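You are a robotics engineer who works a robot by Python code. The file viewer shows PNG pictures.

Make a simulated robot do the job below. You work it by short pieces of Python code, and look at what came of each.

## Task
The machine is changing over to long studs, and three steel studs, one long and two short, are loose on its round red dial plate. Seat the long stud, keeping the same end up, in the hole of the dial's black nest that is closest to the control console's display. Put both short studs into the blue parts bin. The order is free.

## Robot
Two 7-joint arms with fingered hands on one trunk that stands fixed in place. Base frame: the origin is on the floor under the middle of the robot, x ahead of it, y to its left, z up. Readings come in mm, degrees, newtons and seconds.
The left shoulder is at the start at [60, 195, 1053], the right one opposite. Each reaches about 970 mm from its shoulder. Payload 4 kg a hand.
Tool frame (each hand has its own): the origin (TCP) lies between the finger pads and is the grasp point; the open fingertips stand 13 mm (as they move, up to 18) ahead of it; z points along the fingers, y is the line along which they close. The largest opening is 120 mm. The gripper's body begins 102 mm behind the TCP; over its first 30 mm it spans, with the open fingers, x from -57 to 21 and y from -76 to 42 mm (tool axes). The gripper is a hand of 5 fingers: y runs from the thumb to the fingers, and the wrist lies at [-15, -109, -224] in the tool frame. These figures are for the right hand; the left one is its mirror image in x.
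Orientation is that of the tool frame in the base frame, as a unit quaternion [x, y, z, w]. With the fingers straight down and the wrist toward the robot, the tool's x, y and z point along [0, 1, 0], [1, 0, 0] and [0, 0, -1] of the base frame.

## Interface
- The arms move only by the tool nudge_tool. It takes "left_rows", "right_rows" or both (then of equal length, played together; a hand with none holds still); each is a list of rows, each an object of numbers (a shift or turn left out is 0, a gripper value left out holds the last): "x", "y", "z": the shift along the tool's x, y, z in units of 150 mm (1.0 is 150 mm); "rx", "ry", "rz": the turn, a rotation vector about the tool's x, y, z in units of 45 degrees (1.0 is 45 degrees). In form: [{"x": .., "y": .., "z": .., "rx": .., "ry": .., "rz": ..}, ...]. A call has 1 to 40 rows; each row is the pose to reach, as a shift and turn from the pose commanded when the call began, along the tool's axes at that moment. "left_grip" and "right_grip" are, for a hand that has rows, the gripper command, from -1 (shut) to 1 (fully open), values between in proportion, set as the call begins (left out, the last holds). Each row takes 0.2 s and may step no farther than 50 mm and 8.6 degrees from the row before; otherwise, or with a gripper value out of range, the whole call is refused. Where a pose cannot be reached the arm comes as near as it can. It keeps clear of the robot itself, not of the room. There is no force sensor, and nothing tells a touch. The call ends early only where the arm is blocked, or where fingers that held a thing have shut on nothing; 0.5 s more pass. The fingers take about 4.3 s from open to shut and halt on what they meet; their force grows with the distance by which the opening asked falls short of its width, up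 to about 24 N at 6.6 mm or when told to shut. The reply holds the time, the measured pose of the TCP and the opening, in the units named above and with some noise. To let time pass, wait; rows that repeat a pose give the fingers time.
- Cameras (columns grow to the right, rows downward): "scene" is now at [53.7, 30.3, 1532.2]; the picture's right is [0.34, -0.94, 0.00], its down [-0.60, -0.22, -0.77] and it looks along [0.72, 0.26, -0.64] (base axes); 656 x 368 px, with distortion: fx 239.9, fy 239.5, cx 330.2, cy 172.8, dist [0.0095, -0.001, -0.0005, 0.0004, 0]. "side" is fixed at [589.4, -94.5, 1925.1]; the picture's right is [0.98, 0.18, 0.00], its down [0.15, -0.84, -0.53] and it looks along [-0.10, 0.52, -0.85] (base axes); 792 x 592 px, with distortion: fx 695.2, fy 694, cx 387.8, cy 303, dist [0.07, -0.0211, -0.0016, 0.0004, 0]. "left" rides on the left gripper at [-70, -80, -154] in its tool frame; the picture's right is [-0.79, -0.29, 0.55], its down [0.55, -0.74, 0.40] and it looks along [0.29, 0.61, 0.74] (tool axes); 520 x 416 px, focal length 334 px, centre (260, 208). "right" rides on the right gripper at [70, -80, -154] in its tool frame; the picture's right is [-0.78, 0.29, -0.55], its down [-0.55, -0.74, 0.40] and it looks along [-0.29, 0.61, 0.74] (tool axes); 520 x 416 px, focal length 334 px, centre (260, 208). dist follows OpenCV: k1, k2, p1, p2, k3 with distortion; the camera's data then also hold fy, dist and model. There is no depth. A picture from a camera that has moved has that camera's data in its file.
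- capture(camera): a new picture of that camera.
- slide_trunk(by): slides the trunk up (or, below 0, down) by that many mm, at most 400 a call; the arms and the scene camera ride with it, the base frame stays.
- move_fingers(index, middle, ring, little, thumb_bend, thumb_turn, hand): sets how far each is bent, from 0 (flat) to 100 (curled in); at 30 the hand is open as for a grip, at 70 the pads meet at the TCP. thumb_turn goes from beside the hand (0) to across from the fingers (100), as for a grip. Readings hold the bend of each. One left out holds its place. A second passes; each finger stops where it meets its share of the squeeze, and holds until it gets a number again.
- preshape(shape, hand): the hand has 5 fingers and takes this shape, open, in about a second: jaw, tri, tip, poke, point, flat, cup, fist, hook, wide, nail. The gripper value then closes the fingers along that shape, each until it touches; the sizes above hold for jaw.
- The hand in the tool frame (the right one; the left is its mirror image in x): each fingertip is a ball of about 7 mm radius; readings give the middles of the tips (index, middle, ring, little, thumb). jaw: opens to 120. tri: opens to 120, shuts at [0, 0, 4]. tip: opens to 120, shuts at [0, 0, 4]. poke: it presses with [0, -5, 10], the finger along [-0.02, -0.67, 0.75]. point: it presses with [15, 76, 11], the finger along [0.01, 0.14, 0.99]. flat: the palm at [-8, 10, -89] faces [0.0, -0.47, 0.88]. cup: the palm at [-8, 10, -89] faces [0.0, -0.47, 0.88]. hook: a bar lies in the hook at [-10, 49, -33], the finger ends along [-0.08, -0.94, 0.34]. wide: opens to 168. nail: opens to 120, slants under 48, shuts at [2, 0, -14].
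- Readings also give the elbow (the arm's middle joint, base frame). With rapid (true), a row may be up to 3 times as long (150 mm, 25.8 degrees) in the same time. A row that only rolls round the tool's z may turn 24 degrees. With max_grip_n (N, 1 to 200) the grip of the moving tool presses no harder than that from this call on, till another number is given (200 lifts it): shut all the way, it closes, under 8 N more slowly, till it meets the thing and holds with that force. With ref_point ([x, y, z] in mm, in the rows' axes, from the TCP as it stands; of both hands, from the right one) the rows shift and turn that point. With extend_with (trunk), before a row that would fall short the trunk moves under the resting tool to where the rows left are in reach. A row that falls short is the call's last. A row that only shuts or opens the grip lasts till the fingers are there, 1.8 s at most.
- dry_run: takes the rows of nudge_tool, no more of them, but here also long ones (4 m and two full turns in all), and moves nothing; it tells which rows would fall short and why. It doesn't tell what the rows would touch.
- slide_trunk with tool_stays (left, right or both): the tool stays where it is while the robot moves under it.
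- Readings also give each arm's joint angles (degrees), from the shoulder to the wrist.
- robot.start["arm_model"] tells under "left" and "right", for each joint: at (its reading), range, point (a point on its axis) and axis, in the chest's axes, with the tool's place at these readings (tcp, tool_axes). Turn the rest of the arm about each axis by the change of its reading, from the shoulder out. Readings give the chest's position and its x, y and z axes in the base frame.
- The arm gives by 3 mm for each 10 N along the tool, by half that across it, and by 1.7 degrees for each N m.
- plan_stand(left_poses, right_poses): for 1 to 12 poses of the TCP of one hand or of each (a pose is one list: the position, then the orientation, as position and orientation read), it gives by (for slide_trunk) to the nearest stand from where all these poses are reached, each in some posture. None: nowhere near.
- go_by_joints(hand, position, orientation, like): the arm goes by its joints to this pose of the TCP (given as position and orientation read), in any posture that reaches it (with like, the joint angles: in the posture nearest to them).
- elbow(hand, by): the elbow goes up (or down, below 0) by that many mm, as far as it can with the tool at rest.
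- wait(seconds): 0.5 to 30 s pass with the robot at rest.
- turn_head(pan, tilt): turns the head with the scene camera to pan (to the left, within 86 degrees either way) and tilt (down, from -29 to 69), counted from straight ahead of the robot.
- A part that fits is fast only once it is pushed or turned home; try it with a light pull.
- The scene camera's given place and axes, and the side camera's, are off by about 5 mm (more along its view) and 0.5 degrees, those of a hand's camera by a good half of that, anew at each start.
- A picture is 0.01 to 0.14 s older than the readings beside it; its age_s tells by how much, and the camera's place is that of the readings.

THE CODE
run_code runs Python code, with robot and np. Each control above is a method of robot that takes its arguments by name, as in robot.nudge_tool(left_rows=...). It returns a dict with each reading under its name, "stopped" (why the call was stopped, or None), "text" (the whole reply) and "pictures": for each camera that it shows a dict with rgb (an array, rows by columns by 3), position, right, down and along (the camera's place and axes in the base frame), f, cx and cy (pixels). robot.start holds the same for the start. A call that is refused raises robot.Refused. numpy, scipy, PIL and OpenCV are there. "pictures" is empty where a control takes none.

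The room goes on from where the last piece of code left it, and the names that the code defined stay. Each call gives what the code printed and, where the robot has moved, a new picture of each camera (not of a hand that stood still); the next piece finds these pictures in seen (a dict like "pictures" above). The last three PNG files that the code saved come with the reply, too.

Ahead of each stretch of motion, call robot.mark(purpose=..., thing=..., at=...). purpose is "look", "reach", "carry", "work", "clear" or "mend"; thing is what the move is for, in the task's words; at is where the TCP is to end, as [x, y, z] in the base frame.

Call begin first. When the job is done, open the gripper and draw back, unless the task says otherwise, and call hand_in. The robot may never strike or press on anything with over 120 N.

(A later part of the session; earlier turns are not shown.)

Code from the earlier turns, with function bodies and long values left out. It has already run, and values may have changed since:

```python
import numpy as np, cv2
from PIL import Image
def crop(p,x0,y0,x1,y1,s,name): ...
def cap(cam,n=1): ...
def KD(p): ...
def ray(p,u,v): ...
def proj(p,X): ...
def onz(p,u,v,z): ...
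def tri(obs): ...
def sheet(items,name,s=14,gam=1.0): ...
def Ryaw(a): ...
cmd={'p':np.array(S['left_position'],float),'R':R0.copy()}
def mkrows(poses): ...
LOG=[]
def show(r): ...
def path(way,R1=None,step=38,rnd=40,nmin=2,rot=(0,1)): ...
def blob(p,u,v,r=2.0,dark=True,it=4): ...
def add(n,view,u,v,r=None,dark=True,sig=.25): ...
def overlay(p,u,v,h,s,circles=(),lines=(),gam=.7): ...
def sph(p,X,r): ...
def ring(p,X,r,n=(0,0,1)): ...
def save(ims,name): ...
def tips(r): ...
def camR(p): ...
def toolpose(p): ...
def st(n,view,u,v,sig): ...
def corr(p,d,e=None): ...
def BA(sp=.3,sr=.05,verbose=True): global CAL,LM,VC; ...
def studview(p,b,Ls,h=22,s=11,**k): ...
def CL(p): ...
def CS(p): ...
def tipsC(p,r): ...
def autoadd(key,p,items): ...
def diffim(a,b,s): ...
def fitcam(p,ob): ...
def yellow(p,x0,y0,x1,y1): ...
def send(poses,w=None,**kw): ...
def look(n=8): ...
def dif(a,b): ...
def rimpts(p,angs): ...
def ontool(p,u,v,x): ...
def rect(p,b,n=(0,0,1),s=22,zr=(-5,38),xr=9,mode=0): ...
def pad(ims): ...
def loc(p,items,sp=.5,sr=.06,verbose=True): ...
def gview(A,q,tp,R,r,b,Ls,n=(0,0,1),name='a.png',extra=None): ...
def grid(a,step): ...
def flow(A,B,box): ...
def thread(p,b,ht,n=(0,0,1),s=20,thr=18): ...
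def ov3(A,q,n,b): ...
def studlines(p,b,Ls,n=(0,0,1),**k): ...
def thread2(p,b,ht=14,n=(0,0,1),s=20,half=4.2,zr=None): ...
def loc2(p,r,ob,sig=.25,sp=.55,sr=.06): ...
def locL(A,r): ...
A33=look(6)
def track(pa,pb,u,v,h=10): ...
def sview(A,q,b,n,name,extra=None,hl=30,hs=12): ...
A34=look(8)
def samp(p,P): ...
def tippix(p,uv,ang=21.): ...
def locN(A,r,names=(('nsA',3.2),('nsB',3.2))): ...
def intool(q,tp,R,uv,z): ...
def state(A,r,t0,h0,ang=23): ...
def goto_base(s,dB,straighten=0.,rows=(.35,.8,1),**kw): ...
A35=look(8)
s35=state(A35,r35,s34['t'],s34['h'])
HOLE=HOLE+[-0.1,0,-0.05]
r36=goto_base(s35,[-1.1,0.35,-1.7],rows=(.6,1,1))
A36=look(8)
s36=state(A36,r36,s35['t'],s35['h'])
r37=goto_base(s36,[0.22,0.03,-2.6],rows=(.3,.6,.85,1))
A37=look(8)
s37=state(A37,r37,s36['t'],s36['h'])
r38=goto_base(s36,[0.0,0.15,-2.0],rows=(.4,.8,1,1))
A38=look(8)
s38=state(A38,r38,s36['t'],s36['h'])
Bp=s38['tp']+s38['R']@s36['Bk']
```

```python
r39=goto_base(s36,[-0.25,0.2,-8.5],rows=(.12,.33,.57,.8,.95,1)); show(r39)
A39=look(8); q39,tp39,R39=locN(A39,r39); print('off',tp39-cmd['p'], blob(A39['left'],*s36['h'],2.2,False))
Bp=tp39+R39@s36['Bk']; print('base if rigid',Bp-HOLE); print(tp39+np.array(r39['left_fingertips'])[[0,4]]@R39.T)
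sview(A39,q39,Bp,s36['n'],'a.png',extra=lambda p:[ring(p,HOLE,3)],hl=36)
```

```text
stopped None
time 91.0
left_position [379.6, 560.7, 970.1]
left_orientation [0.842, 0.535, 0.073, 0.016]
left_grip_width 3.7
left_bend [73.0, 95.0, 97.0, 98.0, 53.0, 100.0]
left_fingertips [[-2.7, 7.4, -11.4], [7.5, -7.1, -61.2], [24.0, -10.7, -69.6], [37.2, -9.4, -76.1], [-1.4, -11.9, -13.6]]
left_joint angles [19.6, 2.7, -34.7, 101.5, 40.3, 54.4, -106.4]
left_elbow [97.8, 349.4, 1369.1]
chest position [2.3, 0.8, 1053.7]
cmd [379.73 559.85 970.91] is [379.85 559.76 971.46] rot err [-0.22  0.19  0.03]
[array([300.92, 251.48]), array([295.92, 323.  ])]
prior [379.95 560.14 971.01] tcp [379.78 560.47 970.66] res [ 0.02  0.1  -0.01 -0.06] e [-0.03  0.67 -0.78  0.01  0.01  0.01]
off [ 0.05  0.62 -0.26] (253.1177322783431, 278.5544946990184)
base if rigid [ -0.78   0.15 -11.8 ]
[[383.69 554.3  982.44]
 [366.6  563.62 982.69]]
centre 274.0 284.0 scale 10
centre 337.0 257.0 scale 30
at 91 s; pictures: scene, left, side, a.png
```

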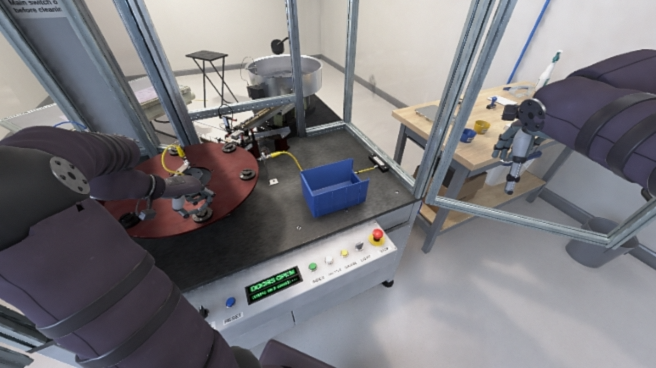

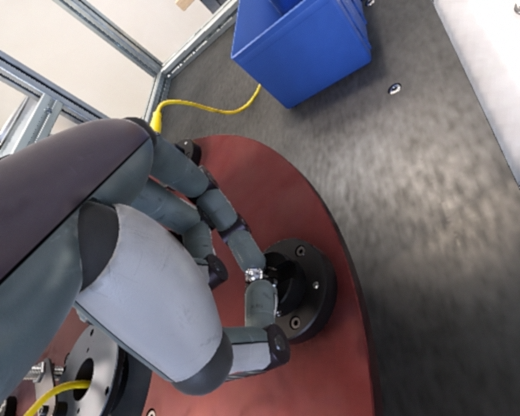

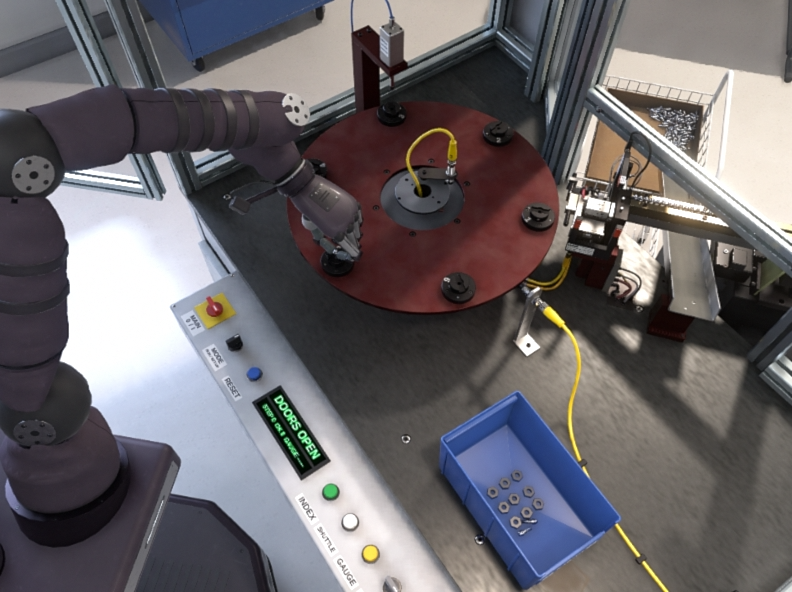

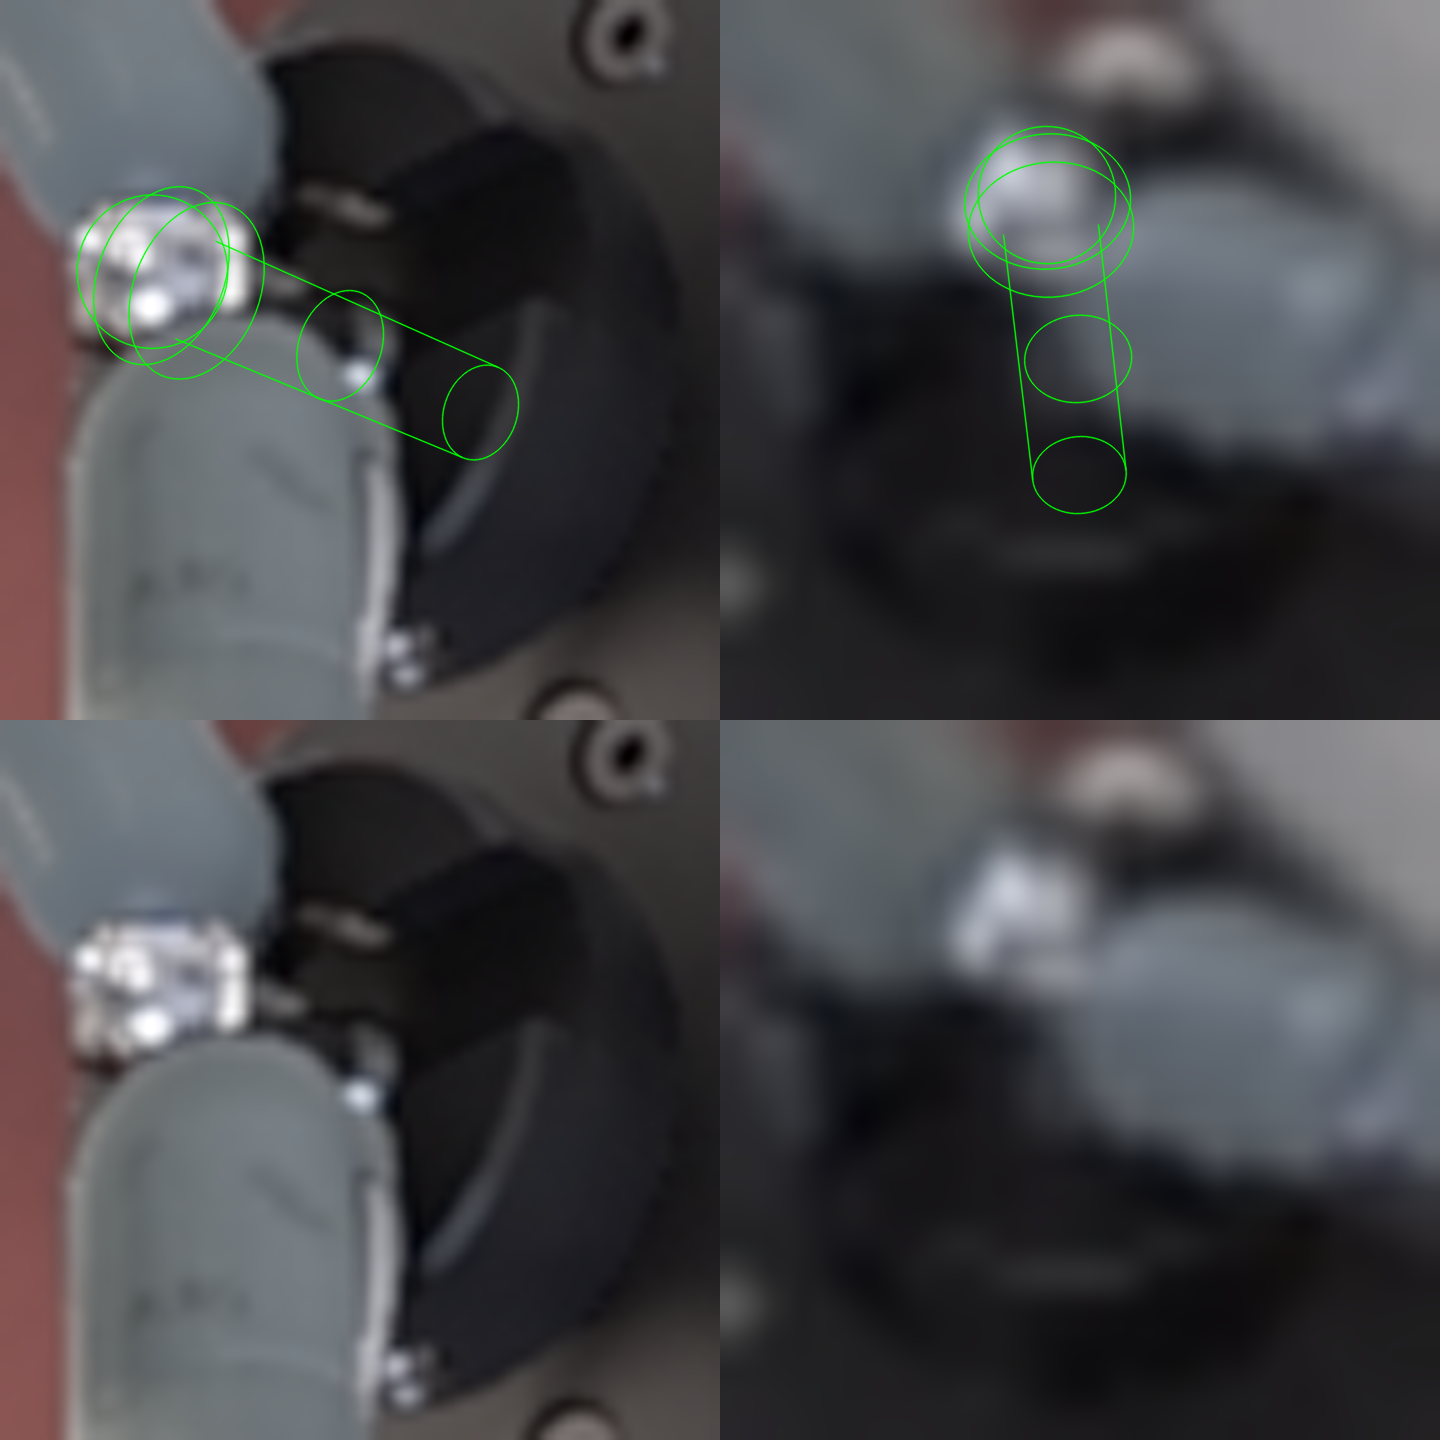

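```python
p0=cmd['p'].copy()
robot.mark(purpose='clear',thing='long stud',at=[float(x) for x in (p0+[0,0,20]).round()])
r40=send([(p0+[0,0,z],cmd['R']) for z in (-0.5,-0.5,1,7,15,20)],w=22); show(r40)
A40=look(8); q40,tp40,R40=locN(A40,r40)
ims=[];raw=[]
for p,h,s in [(q40,30,12),(CS(A40['side']),12,30)]:
    u,v=proj(p,HOLE+[0,0,6])[0].round(); print(u,v)
    ims.append(overlay(p,u,v,h,s,lines=[ring(p,HOLE,3),proj(p,[HOLE,HOLE+[0,0,20]])]+[sph(p,HOLE+[0,0,z],.25) for z in (0,5,10,15,20)])); raw.append(overlay(p,u,v,h,s,gam=.55))
Image.fromarray(np.vstack([np.hstack(ims),np.hstack(raw)])).save('a.png')
```

```text
stopped None
time 93.2
left_position [381.8, 559.6, 990.2]
left_orientation [0.842, 0.535, 0.073, 0.017]
left_grip_width 21.8
left_bend [71.0, 93.0, 95.0, 96.0, 51.0, 100.0]
left_fingertips [[-1.1, 18.6, -13.7], [8.1, -7.3, -56.3], [24.1, -9.6, -65.5], [36.7, -10.8, -72.3], [-1.4, -19.6, -14.0]]
left_joint angles [18.5, 0.6, -33.8, 100.8, 37.1, 55.1, -102.3]
left_elbow [86.7, 344.4, 1371.7]
chest position [2.2, 0.8, 1053.7]
cmd [379.73 559.85 990.91] is [381.12 560.94 991.62] rot err [-0.12  0.1   0.09]
[array([320.78, 264.31]), array([317.93, 332.44])]
prior [381.69 560.18 991.14] tcp [380.99 559.76 990.42] res [ 0.05  0.06  0.03 -0.04] e [-0.05 -1.13 -1.11 -0.02  0.04 -0.01]
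288.0 291.0
337.0 255.0
at 93 s; pictures: scene, left, side, a.png
```

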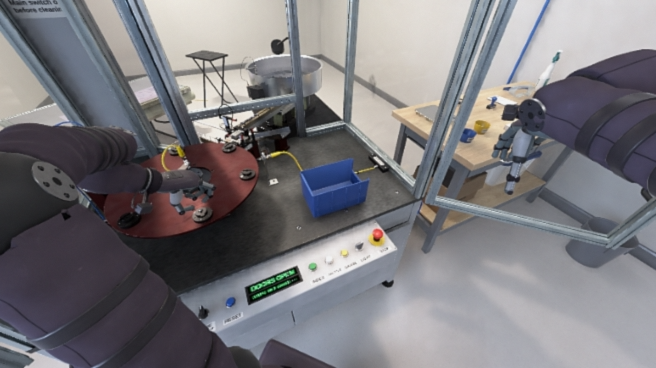

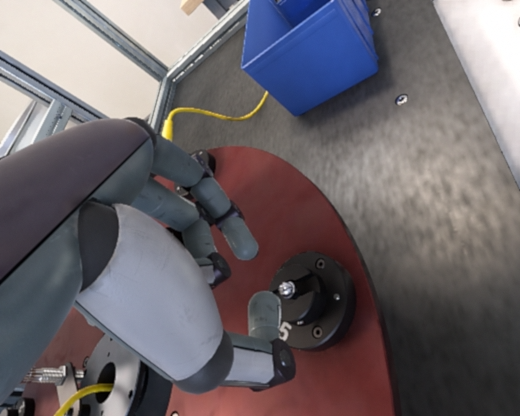

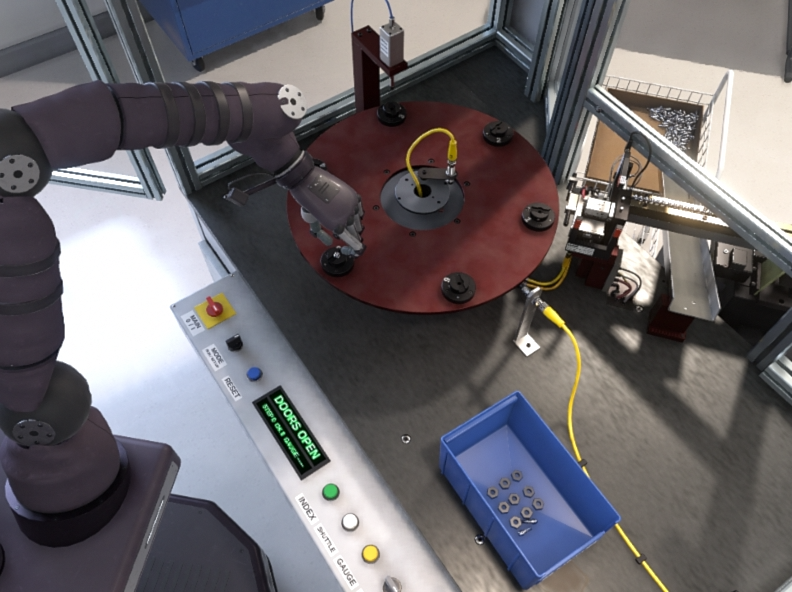

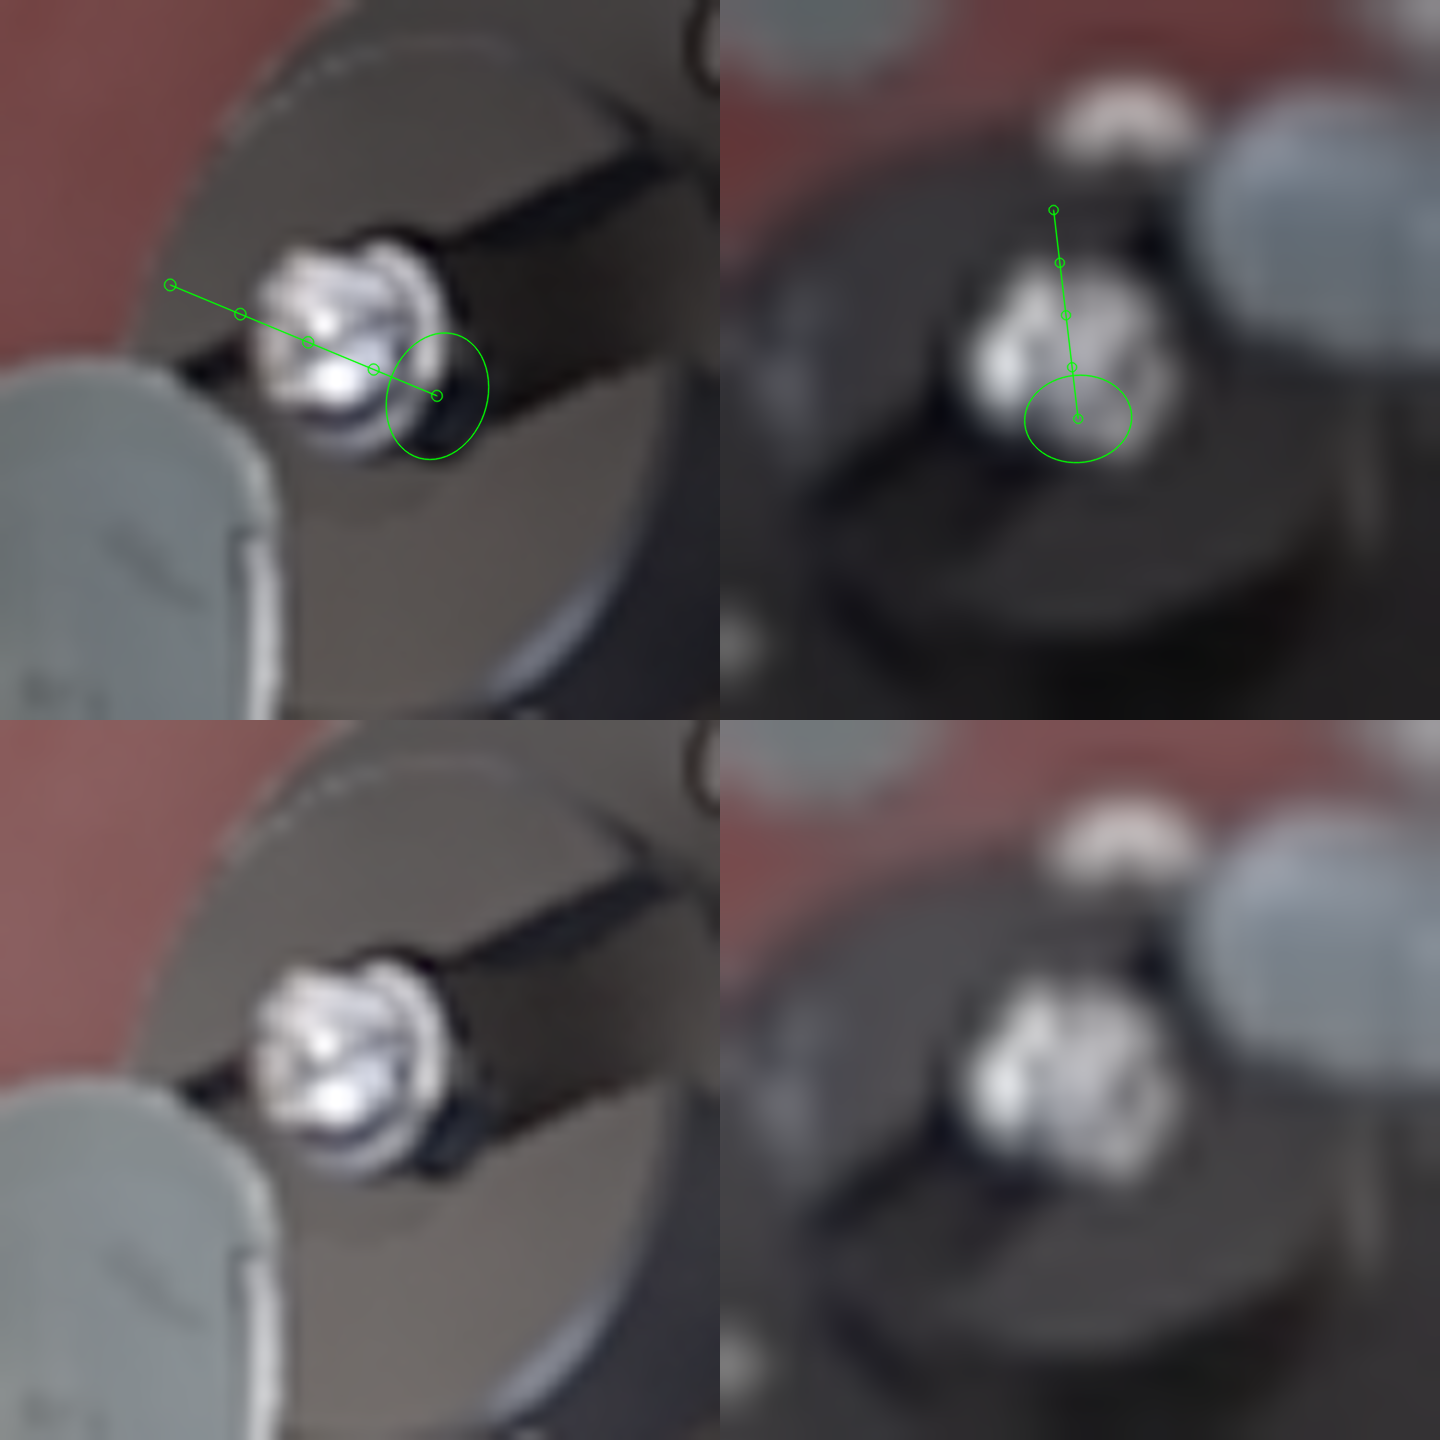

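```python
import inspect
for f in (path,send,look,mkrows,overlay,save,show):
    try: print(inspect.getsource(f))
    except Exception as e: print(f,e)
print(cmd)
A41=look(4)
print(type(A41), A41.keys() if hasattr(A41,'keys') else len(A41))
```

```text
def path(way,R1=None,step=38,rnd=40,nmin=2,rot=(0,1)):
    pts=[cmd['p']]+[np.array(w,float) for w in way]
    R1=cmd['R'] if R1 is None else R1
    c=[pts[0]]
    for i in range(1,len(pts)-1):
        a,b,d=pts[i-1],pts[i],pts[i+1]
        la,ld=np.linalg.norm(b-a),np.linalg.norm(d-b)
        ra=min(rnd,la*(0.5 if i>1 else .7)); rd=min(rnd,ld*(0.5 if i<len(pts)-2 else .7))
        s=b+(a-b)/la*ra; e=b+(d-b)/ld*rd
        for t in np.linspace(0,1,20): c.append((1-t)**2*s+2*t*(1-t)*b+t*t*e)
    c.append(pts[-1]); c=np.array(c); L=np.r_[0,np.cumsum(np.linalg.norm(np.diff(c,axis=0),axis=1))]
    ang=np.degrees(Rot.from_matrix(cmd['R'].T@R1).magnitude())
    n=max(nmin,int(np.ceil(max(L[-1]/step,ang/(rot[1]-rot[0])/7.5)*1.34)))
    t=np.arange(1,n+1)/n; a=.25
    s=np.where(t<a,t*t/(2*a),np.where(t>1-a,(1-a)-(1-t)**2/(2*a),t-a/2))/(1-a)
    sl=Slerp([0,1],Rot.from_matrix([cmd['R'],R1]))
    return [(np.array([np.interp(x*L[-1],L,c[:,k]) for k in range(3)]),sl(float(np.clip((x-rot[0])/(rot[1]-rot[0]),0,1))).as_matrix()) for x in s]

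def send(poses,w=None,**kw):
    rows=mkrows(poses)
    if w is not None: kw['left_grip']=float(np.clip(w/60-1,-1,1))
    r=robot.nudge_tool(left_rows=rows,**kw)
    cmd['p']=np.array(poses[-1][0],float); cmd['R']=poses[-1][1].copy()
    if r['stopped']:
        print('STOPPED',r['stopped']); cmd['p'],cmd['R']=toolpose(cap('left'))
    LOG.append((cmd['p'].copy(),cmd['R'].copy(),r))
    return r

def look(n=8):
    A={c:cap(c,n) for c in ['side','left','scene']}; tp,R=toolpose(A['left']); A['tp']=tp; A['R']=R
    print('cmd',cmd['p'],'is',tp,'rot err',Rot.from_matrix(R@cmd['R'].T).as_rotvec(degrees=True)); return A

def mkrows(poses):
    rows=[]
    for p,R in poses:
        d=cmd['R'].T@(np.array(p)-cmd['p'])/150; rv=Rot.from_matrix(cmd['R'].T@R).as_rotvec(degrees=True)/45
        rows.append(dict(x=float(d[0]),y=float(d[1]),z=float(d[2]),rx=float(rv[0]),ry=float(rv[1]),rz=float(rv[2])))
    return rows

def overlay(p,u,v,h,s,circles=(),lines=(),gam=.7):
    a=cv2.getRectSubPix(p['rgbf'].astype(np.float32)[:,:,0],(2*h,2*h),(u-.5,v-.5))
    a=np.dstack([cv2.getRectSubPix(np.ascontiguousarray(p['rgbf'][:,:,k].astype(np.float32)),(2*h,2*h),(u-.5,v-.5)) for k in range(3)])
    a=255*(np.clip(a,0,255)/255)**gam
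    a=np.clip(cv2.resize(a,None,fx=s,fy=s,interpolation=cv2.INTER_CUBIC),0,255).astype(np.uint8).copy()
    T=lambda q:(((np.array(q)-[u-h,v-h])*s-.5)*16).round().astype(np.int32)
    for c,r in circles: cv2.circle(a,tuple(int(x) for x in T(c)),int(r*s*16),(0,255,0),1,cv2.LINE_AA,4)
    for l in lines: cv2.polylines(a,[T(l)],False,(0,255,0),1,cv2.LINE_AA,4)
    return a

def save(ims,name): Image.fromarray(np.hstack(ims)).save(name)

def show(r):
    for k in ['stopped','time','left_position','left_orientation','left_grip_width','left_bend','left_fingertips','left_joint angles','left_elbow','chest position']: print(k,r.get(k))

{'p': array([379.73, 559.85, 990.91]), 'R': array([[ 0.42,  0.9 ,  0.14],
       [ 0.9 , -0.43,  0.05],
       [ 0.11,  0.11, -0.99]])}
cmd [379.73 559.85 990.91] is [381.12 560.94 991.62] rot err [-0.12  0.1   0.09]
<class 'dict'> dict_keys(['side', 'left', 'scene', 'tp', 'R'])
at 93 s; pictures: none, as the robot has not moved
```

```python
for c in ['side','left','scene']:
    a=np.clip(A41[c]['rgbf'],0,255).astype(np.uint8)
    Image.fromarray(cv2.resize(a,None,fx=2,fy=2,interpolation=cv2.INTER_CUBIC)).save(f'f_{c}.png')
print(LM, HOLE)
show(LOG[-1][2])
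```

```text
{'hole': array([376.93, 557.63, 970.79]), 'scA': array([417.4 , 689.69, 950.9 ]), 'scB': array([491.6 , 643.54, 950.72]), 'scC': array([564.61, 685.86, 950.84]), 'pinA': array([357.96, 545.08, 961.9 ]), 'nsA': array([379.91, 535.87, 961.26]), 'nsB': array([356.51, 566.26, 961.18]), 'Lb': array([488.97, 529.47, 950.94]), 'S1b': array([508.06, 591.95, 951.  ]), 'S2b': array([368.49, 663.18, 950.85]), 'green': array([429.09, 222.15, 775.93]), 'blue': array([241.82, 409.25, 776.95]), 'screw': array([537.94, 324.9 , 801.53]), 'binA': array([701.24, 386.53, 928.41]), 'nut1': array([745.86, 236.01, 814.45]), 'nut2': array([724.51, 253.83, 815.09]), 'p6a': array([587.74, 519.89, 963.51]), 'n6': array([564.62, 551.13, 963.13]), 'br': array([725.94, 537.48, 811.49]), 'Lm': array([488.84, 529.12, 957.97]), 'S1m': array([507.71, 591.93, 956.28]), 'nsC': array([394.5 , 571.35, 961.08])} [376.63 557.7  970.6 ]
stopped None
time 93.2
left_position [381.8, 559.6, 990.2]
left_orientation [0.842, 0.535, 0.073, 0.017]
left_grip_width 21.8
left_bend [71.0, 93.0, 95.0, 96.0, 51.0, 100.0]
left_fingertips [[-1.1, 18.6, -13.7], [8.1, -7.3, -56.3], [24.1, -9.6, -65.5], [36.7, -10.8, -72.3], [-1.4, -19.6, -14.0]]
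left_joint angles [18.5, 0.6, -33.8, 100.8, 37.1, 55.1, -102.3]
left_elbow [86.7, 344.4, 1371.7]
chest position [2.2, 0.8, 1053.7]
at 93 s; pictures: f_side.png, f_left.png, f_scene.png
```

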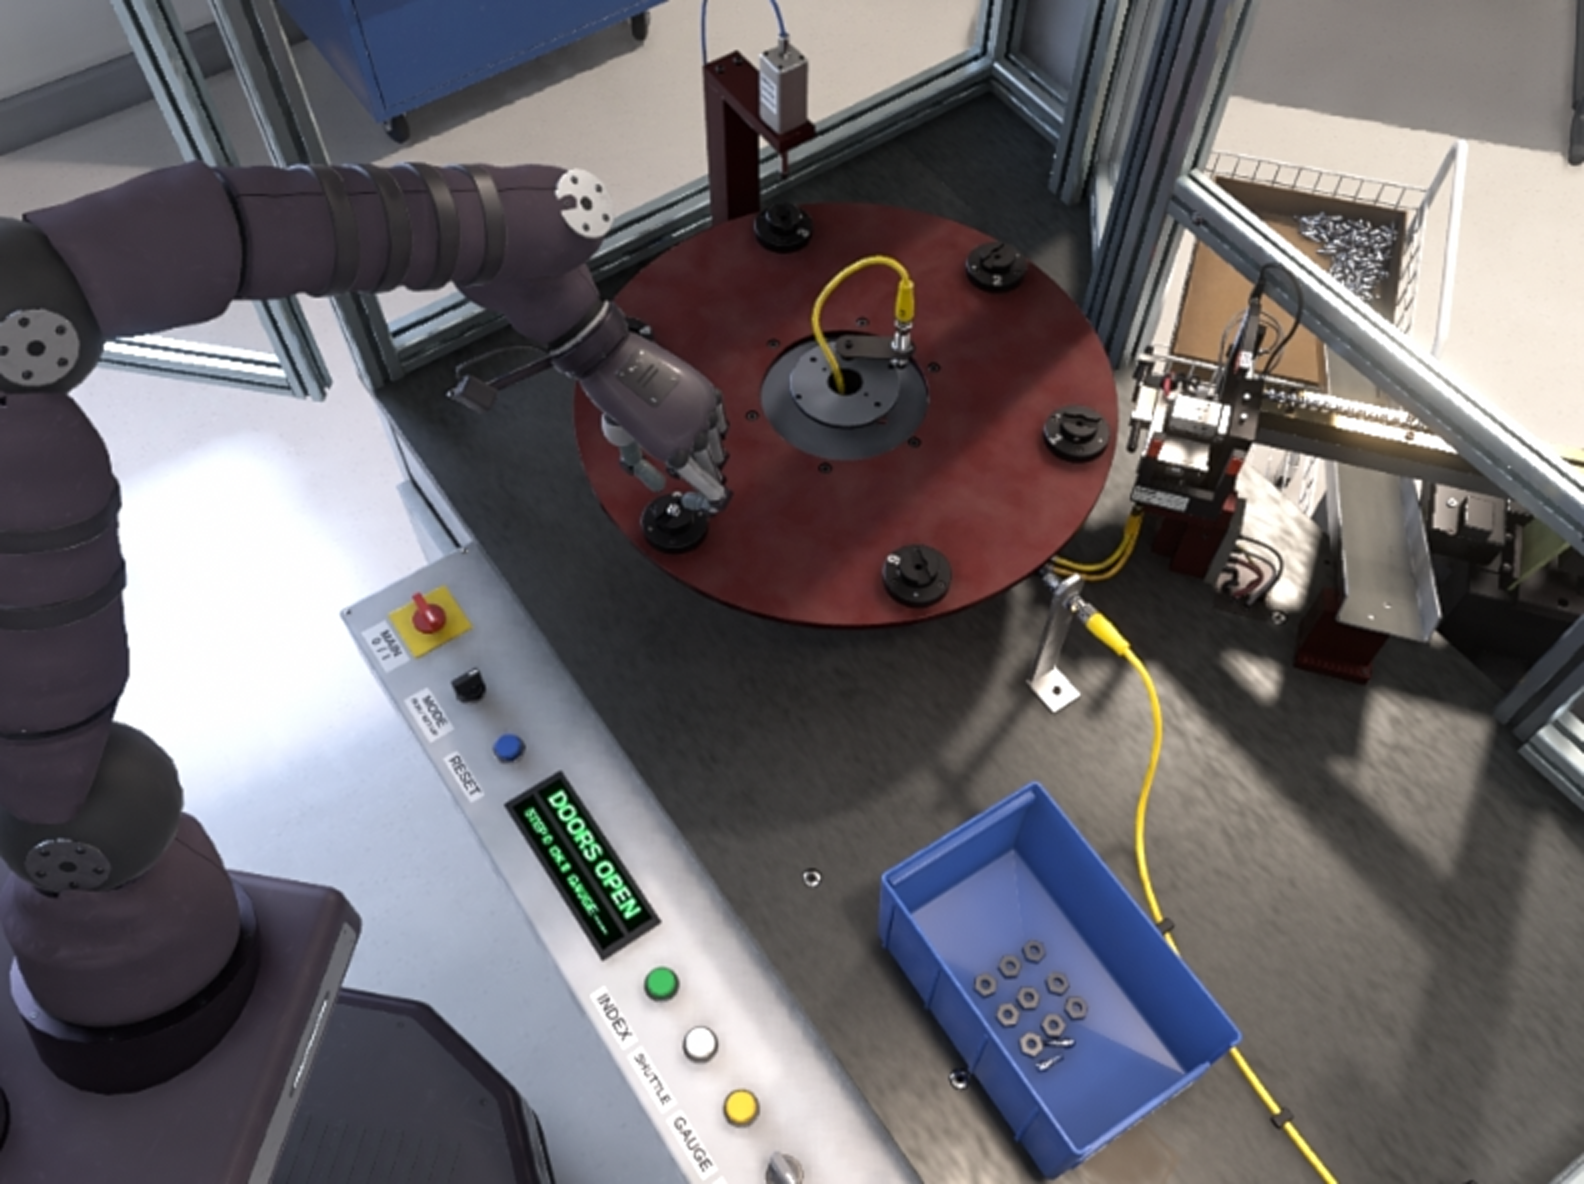

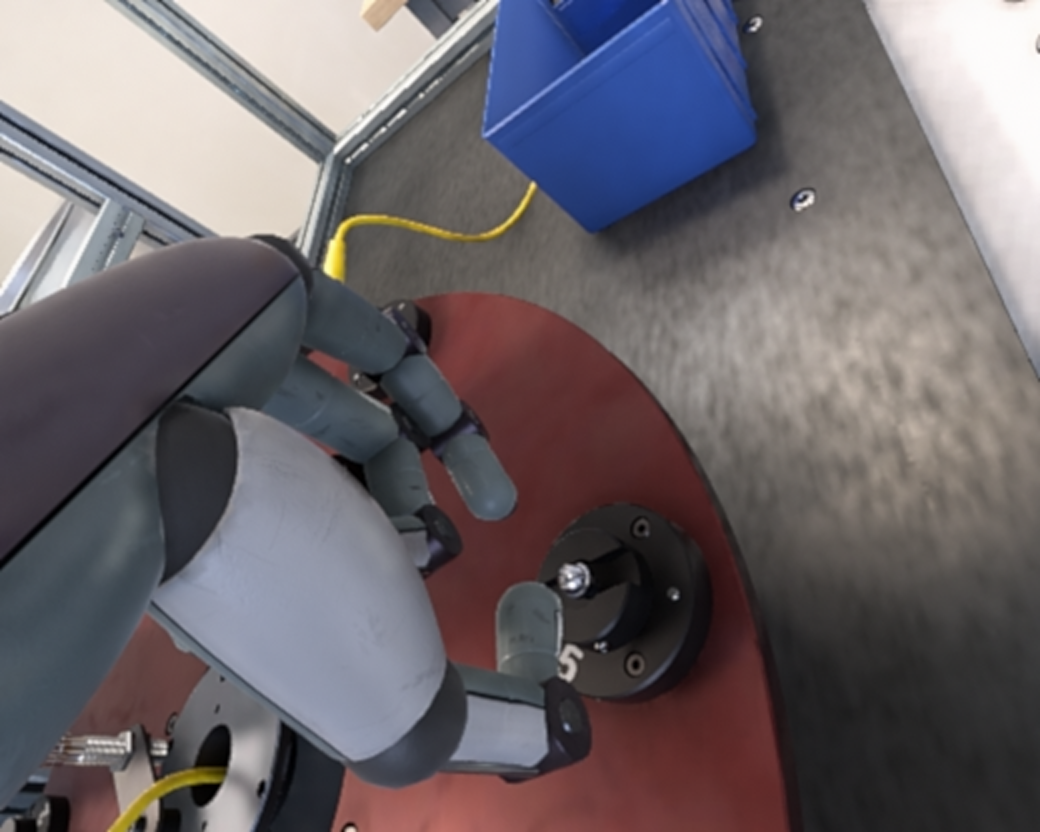

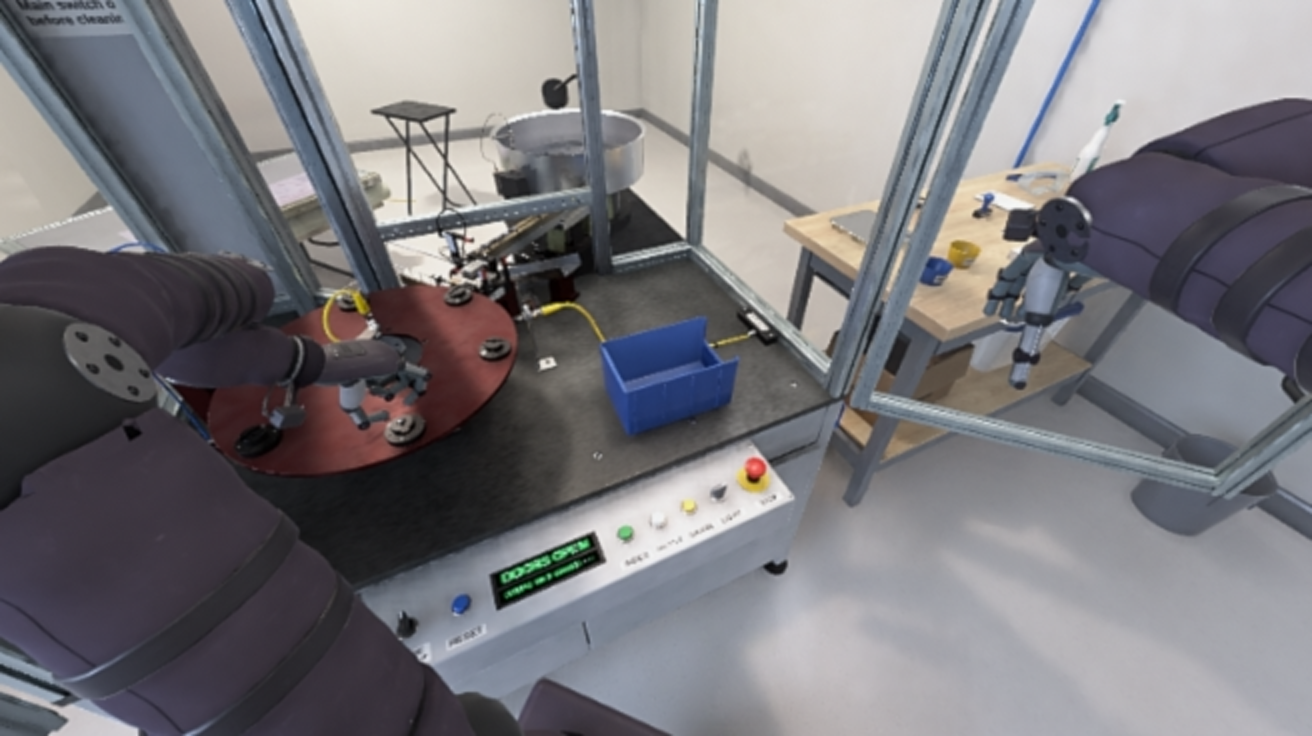

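```python
A41=look(10)
q41=locN(A41,LOG[-1][2])
print(type(q41))
q=q41[0] if isinstance(q41,tuple) else q41
b=np.array([HOLE[0],HOLE[1],951.0])
u,v=proj(q,HOLE+[0,0,2])[0].round()
im1=overlay(q,u,v,36,12,lines=studlines(q,b,24)+[ring(q,HOLE,3.0,np.array([0,0,1.]))],gam=.6); im2=overlay(q,u,v,36,12,gam=.5)
save([im1,im2],'z1.png')
p=CS(A41['side']); u,v=proj(p,HOLE+[0,0,2])[0].round()
save([overlay(p,u,v,20,20,lines=studlines(p,b,24),gam=.6),overlay(p,u,v,20,20,gam=.5)],'z2.png')
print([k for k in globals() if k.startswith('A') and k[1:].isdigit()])
```

```text
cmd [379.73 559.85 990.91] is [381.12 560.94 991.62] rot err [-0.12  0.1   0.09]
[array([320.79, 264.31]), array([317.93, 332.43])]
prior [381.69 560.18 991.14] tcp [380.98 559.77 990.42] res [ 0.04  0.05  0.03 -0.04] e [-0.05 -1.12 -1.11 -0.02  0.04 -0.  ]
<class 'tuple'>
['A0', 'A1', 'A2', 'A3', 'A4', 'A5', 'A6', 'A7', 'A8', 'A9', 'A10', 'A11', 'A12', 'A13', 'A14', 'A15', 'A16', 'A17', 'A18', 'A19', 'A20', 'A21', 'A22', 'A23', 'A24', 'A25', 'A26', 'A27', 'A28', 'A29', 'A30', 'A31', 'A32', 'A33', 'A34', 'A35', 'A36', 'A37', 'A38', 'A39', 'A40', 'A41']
at 93 s; pictures: z1.png, z2.png
```

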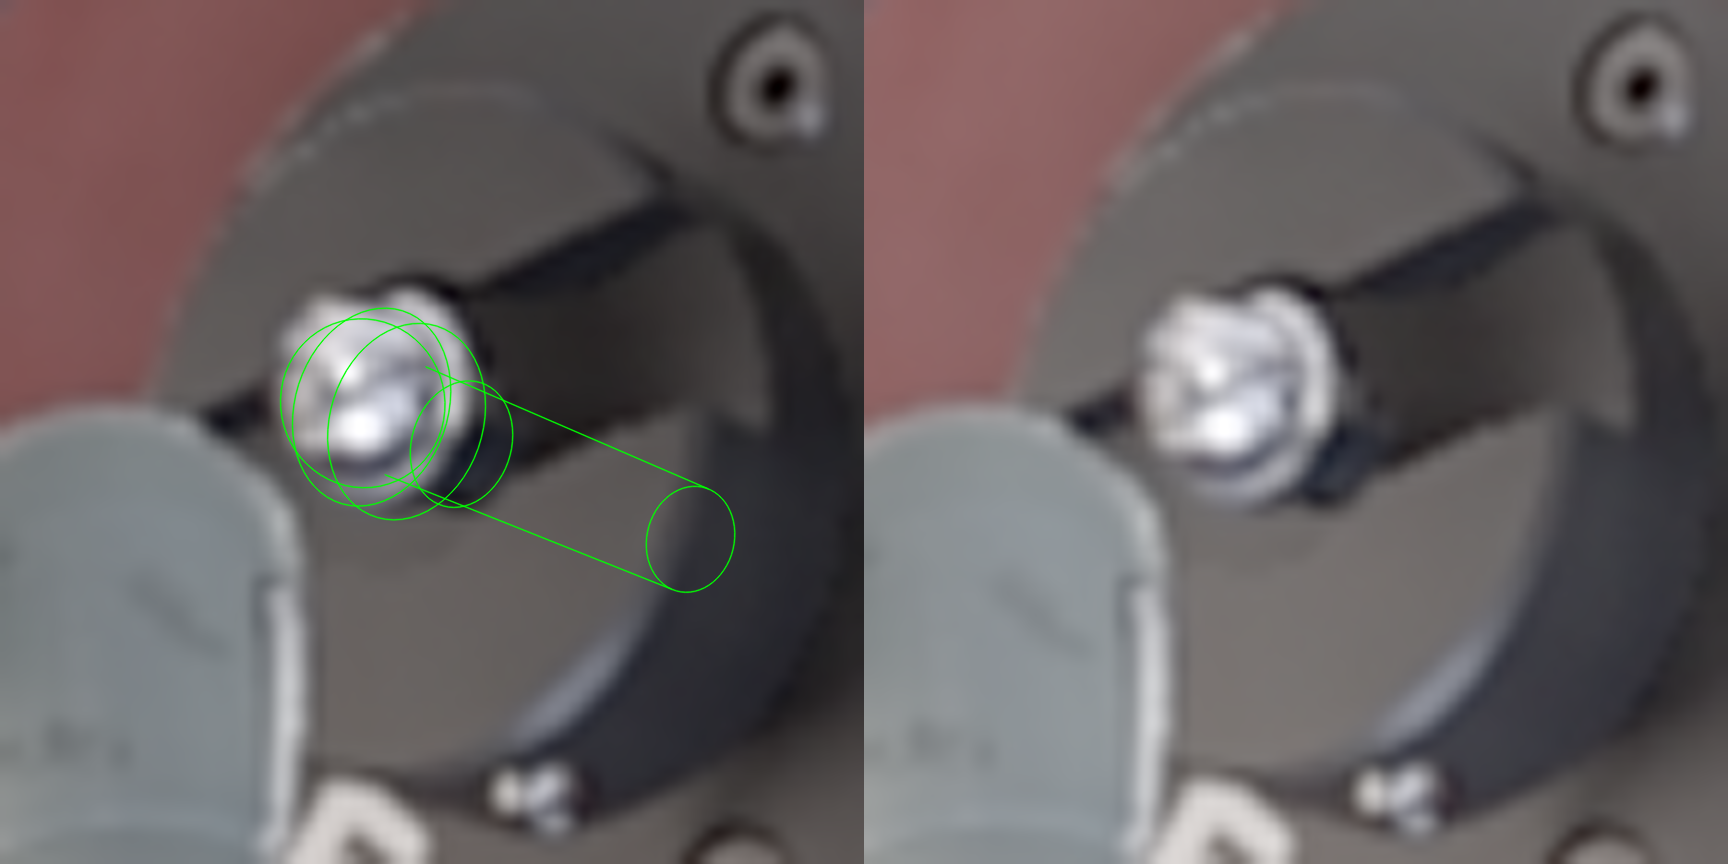

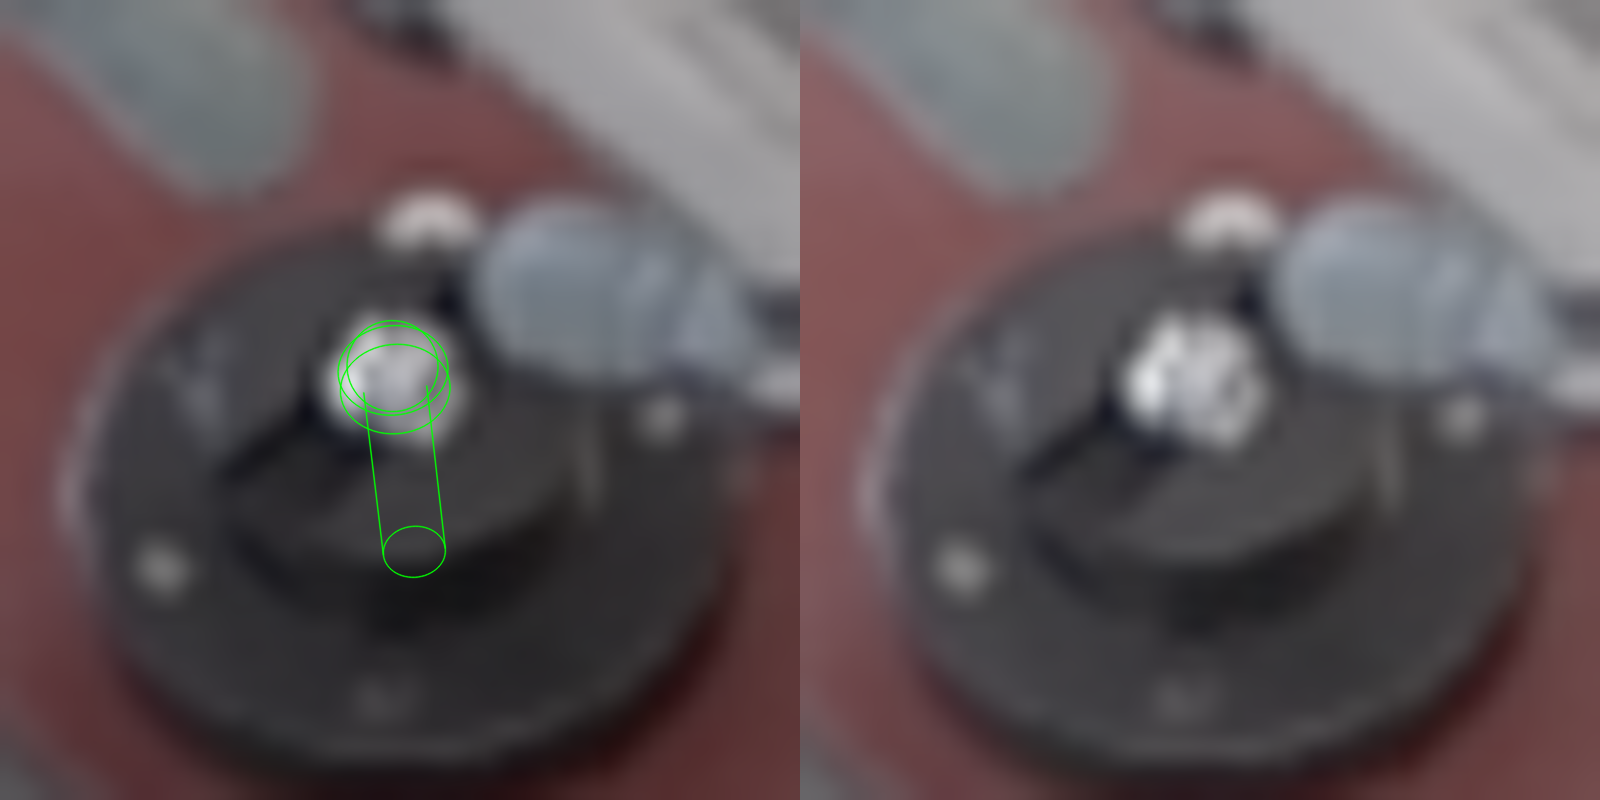

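```python
from scipy.optimize import least_squares
u,v=proj(q,HOLE+[0,0,2])[0].round()
def bp(p,px,z):
    s=least_squares(lambda x:proj(p,np.array([x[0],x[1],z]))[0]-px,HOLE[:2]); return np.r_[s.x,z]
T=lambda x,y:np.array([u-36+(x+.5)/12,v-36+(y+.5)/12])
e1=[bp(q,T(*a),974.3) for a in [(490,283),(660,196),(205,410)]]
e2=[bp(q,T(*a),974.3) for a in [(530,470),(700,403)]]
d=e1[1]-e1[2]; d/=np.linalg.norm(d); n=np.cross(d,[0,0,1])
print([round(float((e-HOLE)@n),2) for e in e1+e2])
# collar outline
pts=[T(*a) for a in [(400,287),(440,303),(465,345),(473,400),(460,450),(425,492),(380,508),(340,503)]]
for z in (974.3,975.3,976.3,977.3):
    P=np.array([bp(q,a,z) for a in pts])[:,:2]
    s=least_squares(lambda x:np.linalg.norm(P-x[:2],axis=1)-x[2],[*HOLE[:2],4.6]); print(z,s.x[:2]-HOLE[:2],s.x[2],np.abs(s.fun).max())
ims=[]
for A in (A33,A34,A35):
    p=CL(A['left']); uu,vv=proj(p,HOLE)[0].round(); print(uu,vv)
    try: ims.append(overlay(p,uu,vv,30,10,gam=.45))
    except Exception as e: print(e)
save(ims,'z3.png')
```

```text
[-4.96, -5.29, -5.29, 4.46, 4.8]
974.3 [2.3  0.14] 5.264134707610418 0.19183012281848022
975.3 [ 1.49 -0.1 ] 5.22899060375901 0.19054943766767352
976.3 [ 0.68 -0.35] 5.193846463065215 0.18926875959658496
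977.3 [-0.14 -0.59] 5.1587024156148376 0.18798805640563465
426.0 589.0
293.0 290.0
292.0 294.0
at 93 s; pictures: z3.png
```

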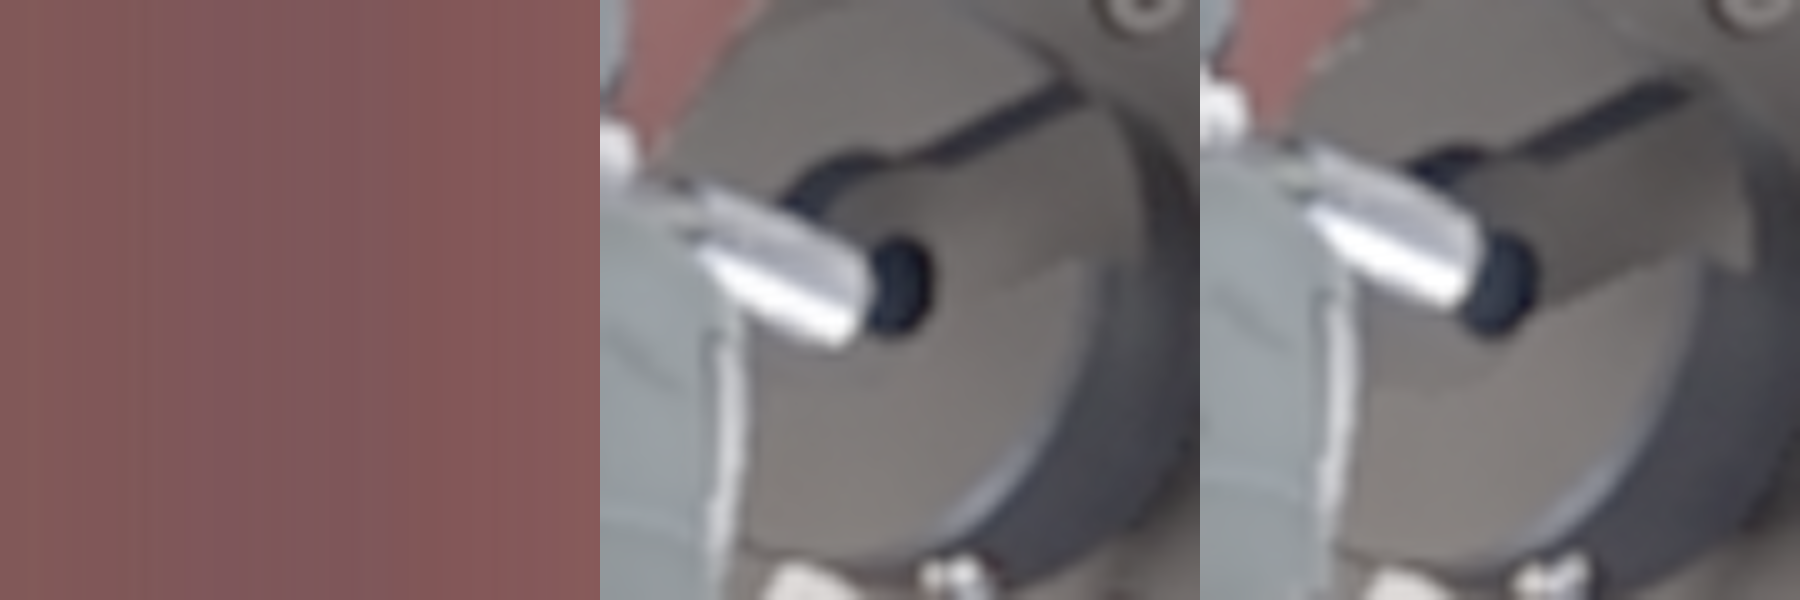

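```python
print([type(x) for x in q41], q41[1:])
tcp=np.array([380.98,559.77,990.42]); R=cmd['R']
ti=np.array([-1.1,18.6,-13.7]); tt=np.array([-1.4,-19.6,-14.0])
Pi=tcp+R@ti; Pt=tcp+R@tt; print(Pi,Pt)
dome=HOLE+[-0.15,-0.6,7.9]
ps=CS(A41['side'])
u,v=proj(q,tcp+[0,0,5])[0].round(); u2,v2=proj(ps,tcp+[0,0,5])[0].round()
save([overlay(q,u,v,60,7,lines=[sph(q,Pi,7),sph(q,Pt,7),sph(q,dome,3.8)]),overlay(ps,u2,v2,30,14,lines=[sph(ps,Pi,7),sph(ps,Pt,7),sph(ps,dome,3.8)])],'z4.png')
dlt=dome+[0,0,10.8]-Pi; print('shift to touch',dlt)
```

```text
[<class 'dict'>, <class 'numpy.ndarray'>, <class 'numpy.ndarray'>] (array([380.98, 559.77, 990.42]), array([[ 0.42,  0.9 ,  0.14],
       [ 0.9 , -0.43,  0.05],
       [ 0.11,  0.11, -0.99]]))
[ 395.22  550.07 1005.85] [ 360.8   566.17 1001.98]
shift to touch [-18.75   7.02 -16.55]
at 93 s; pictures: z4.png
```

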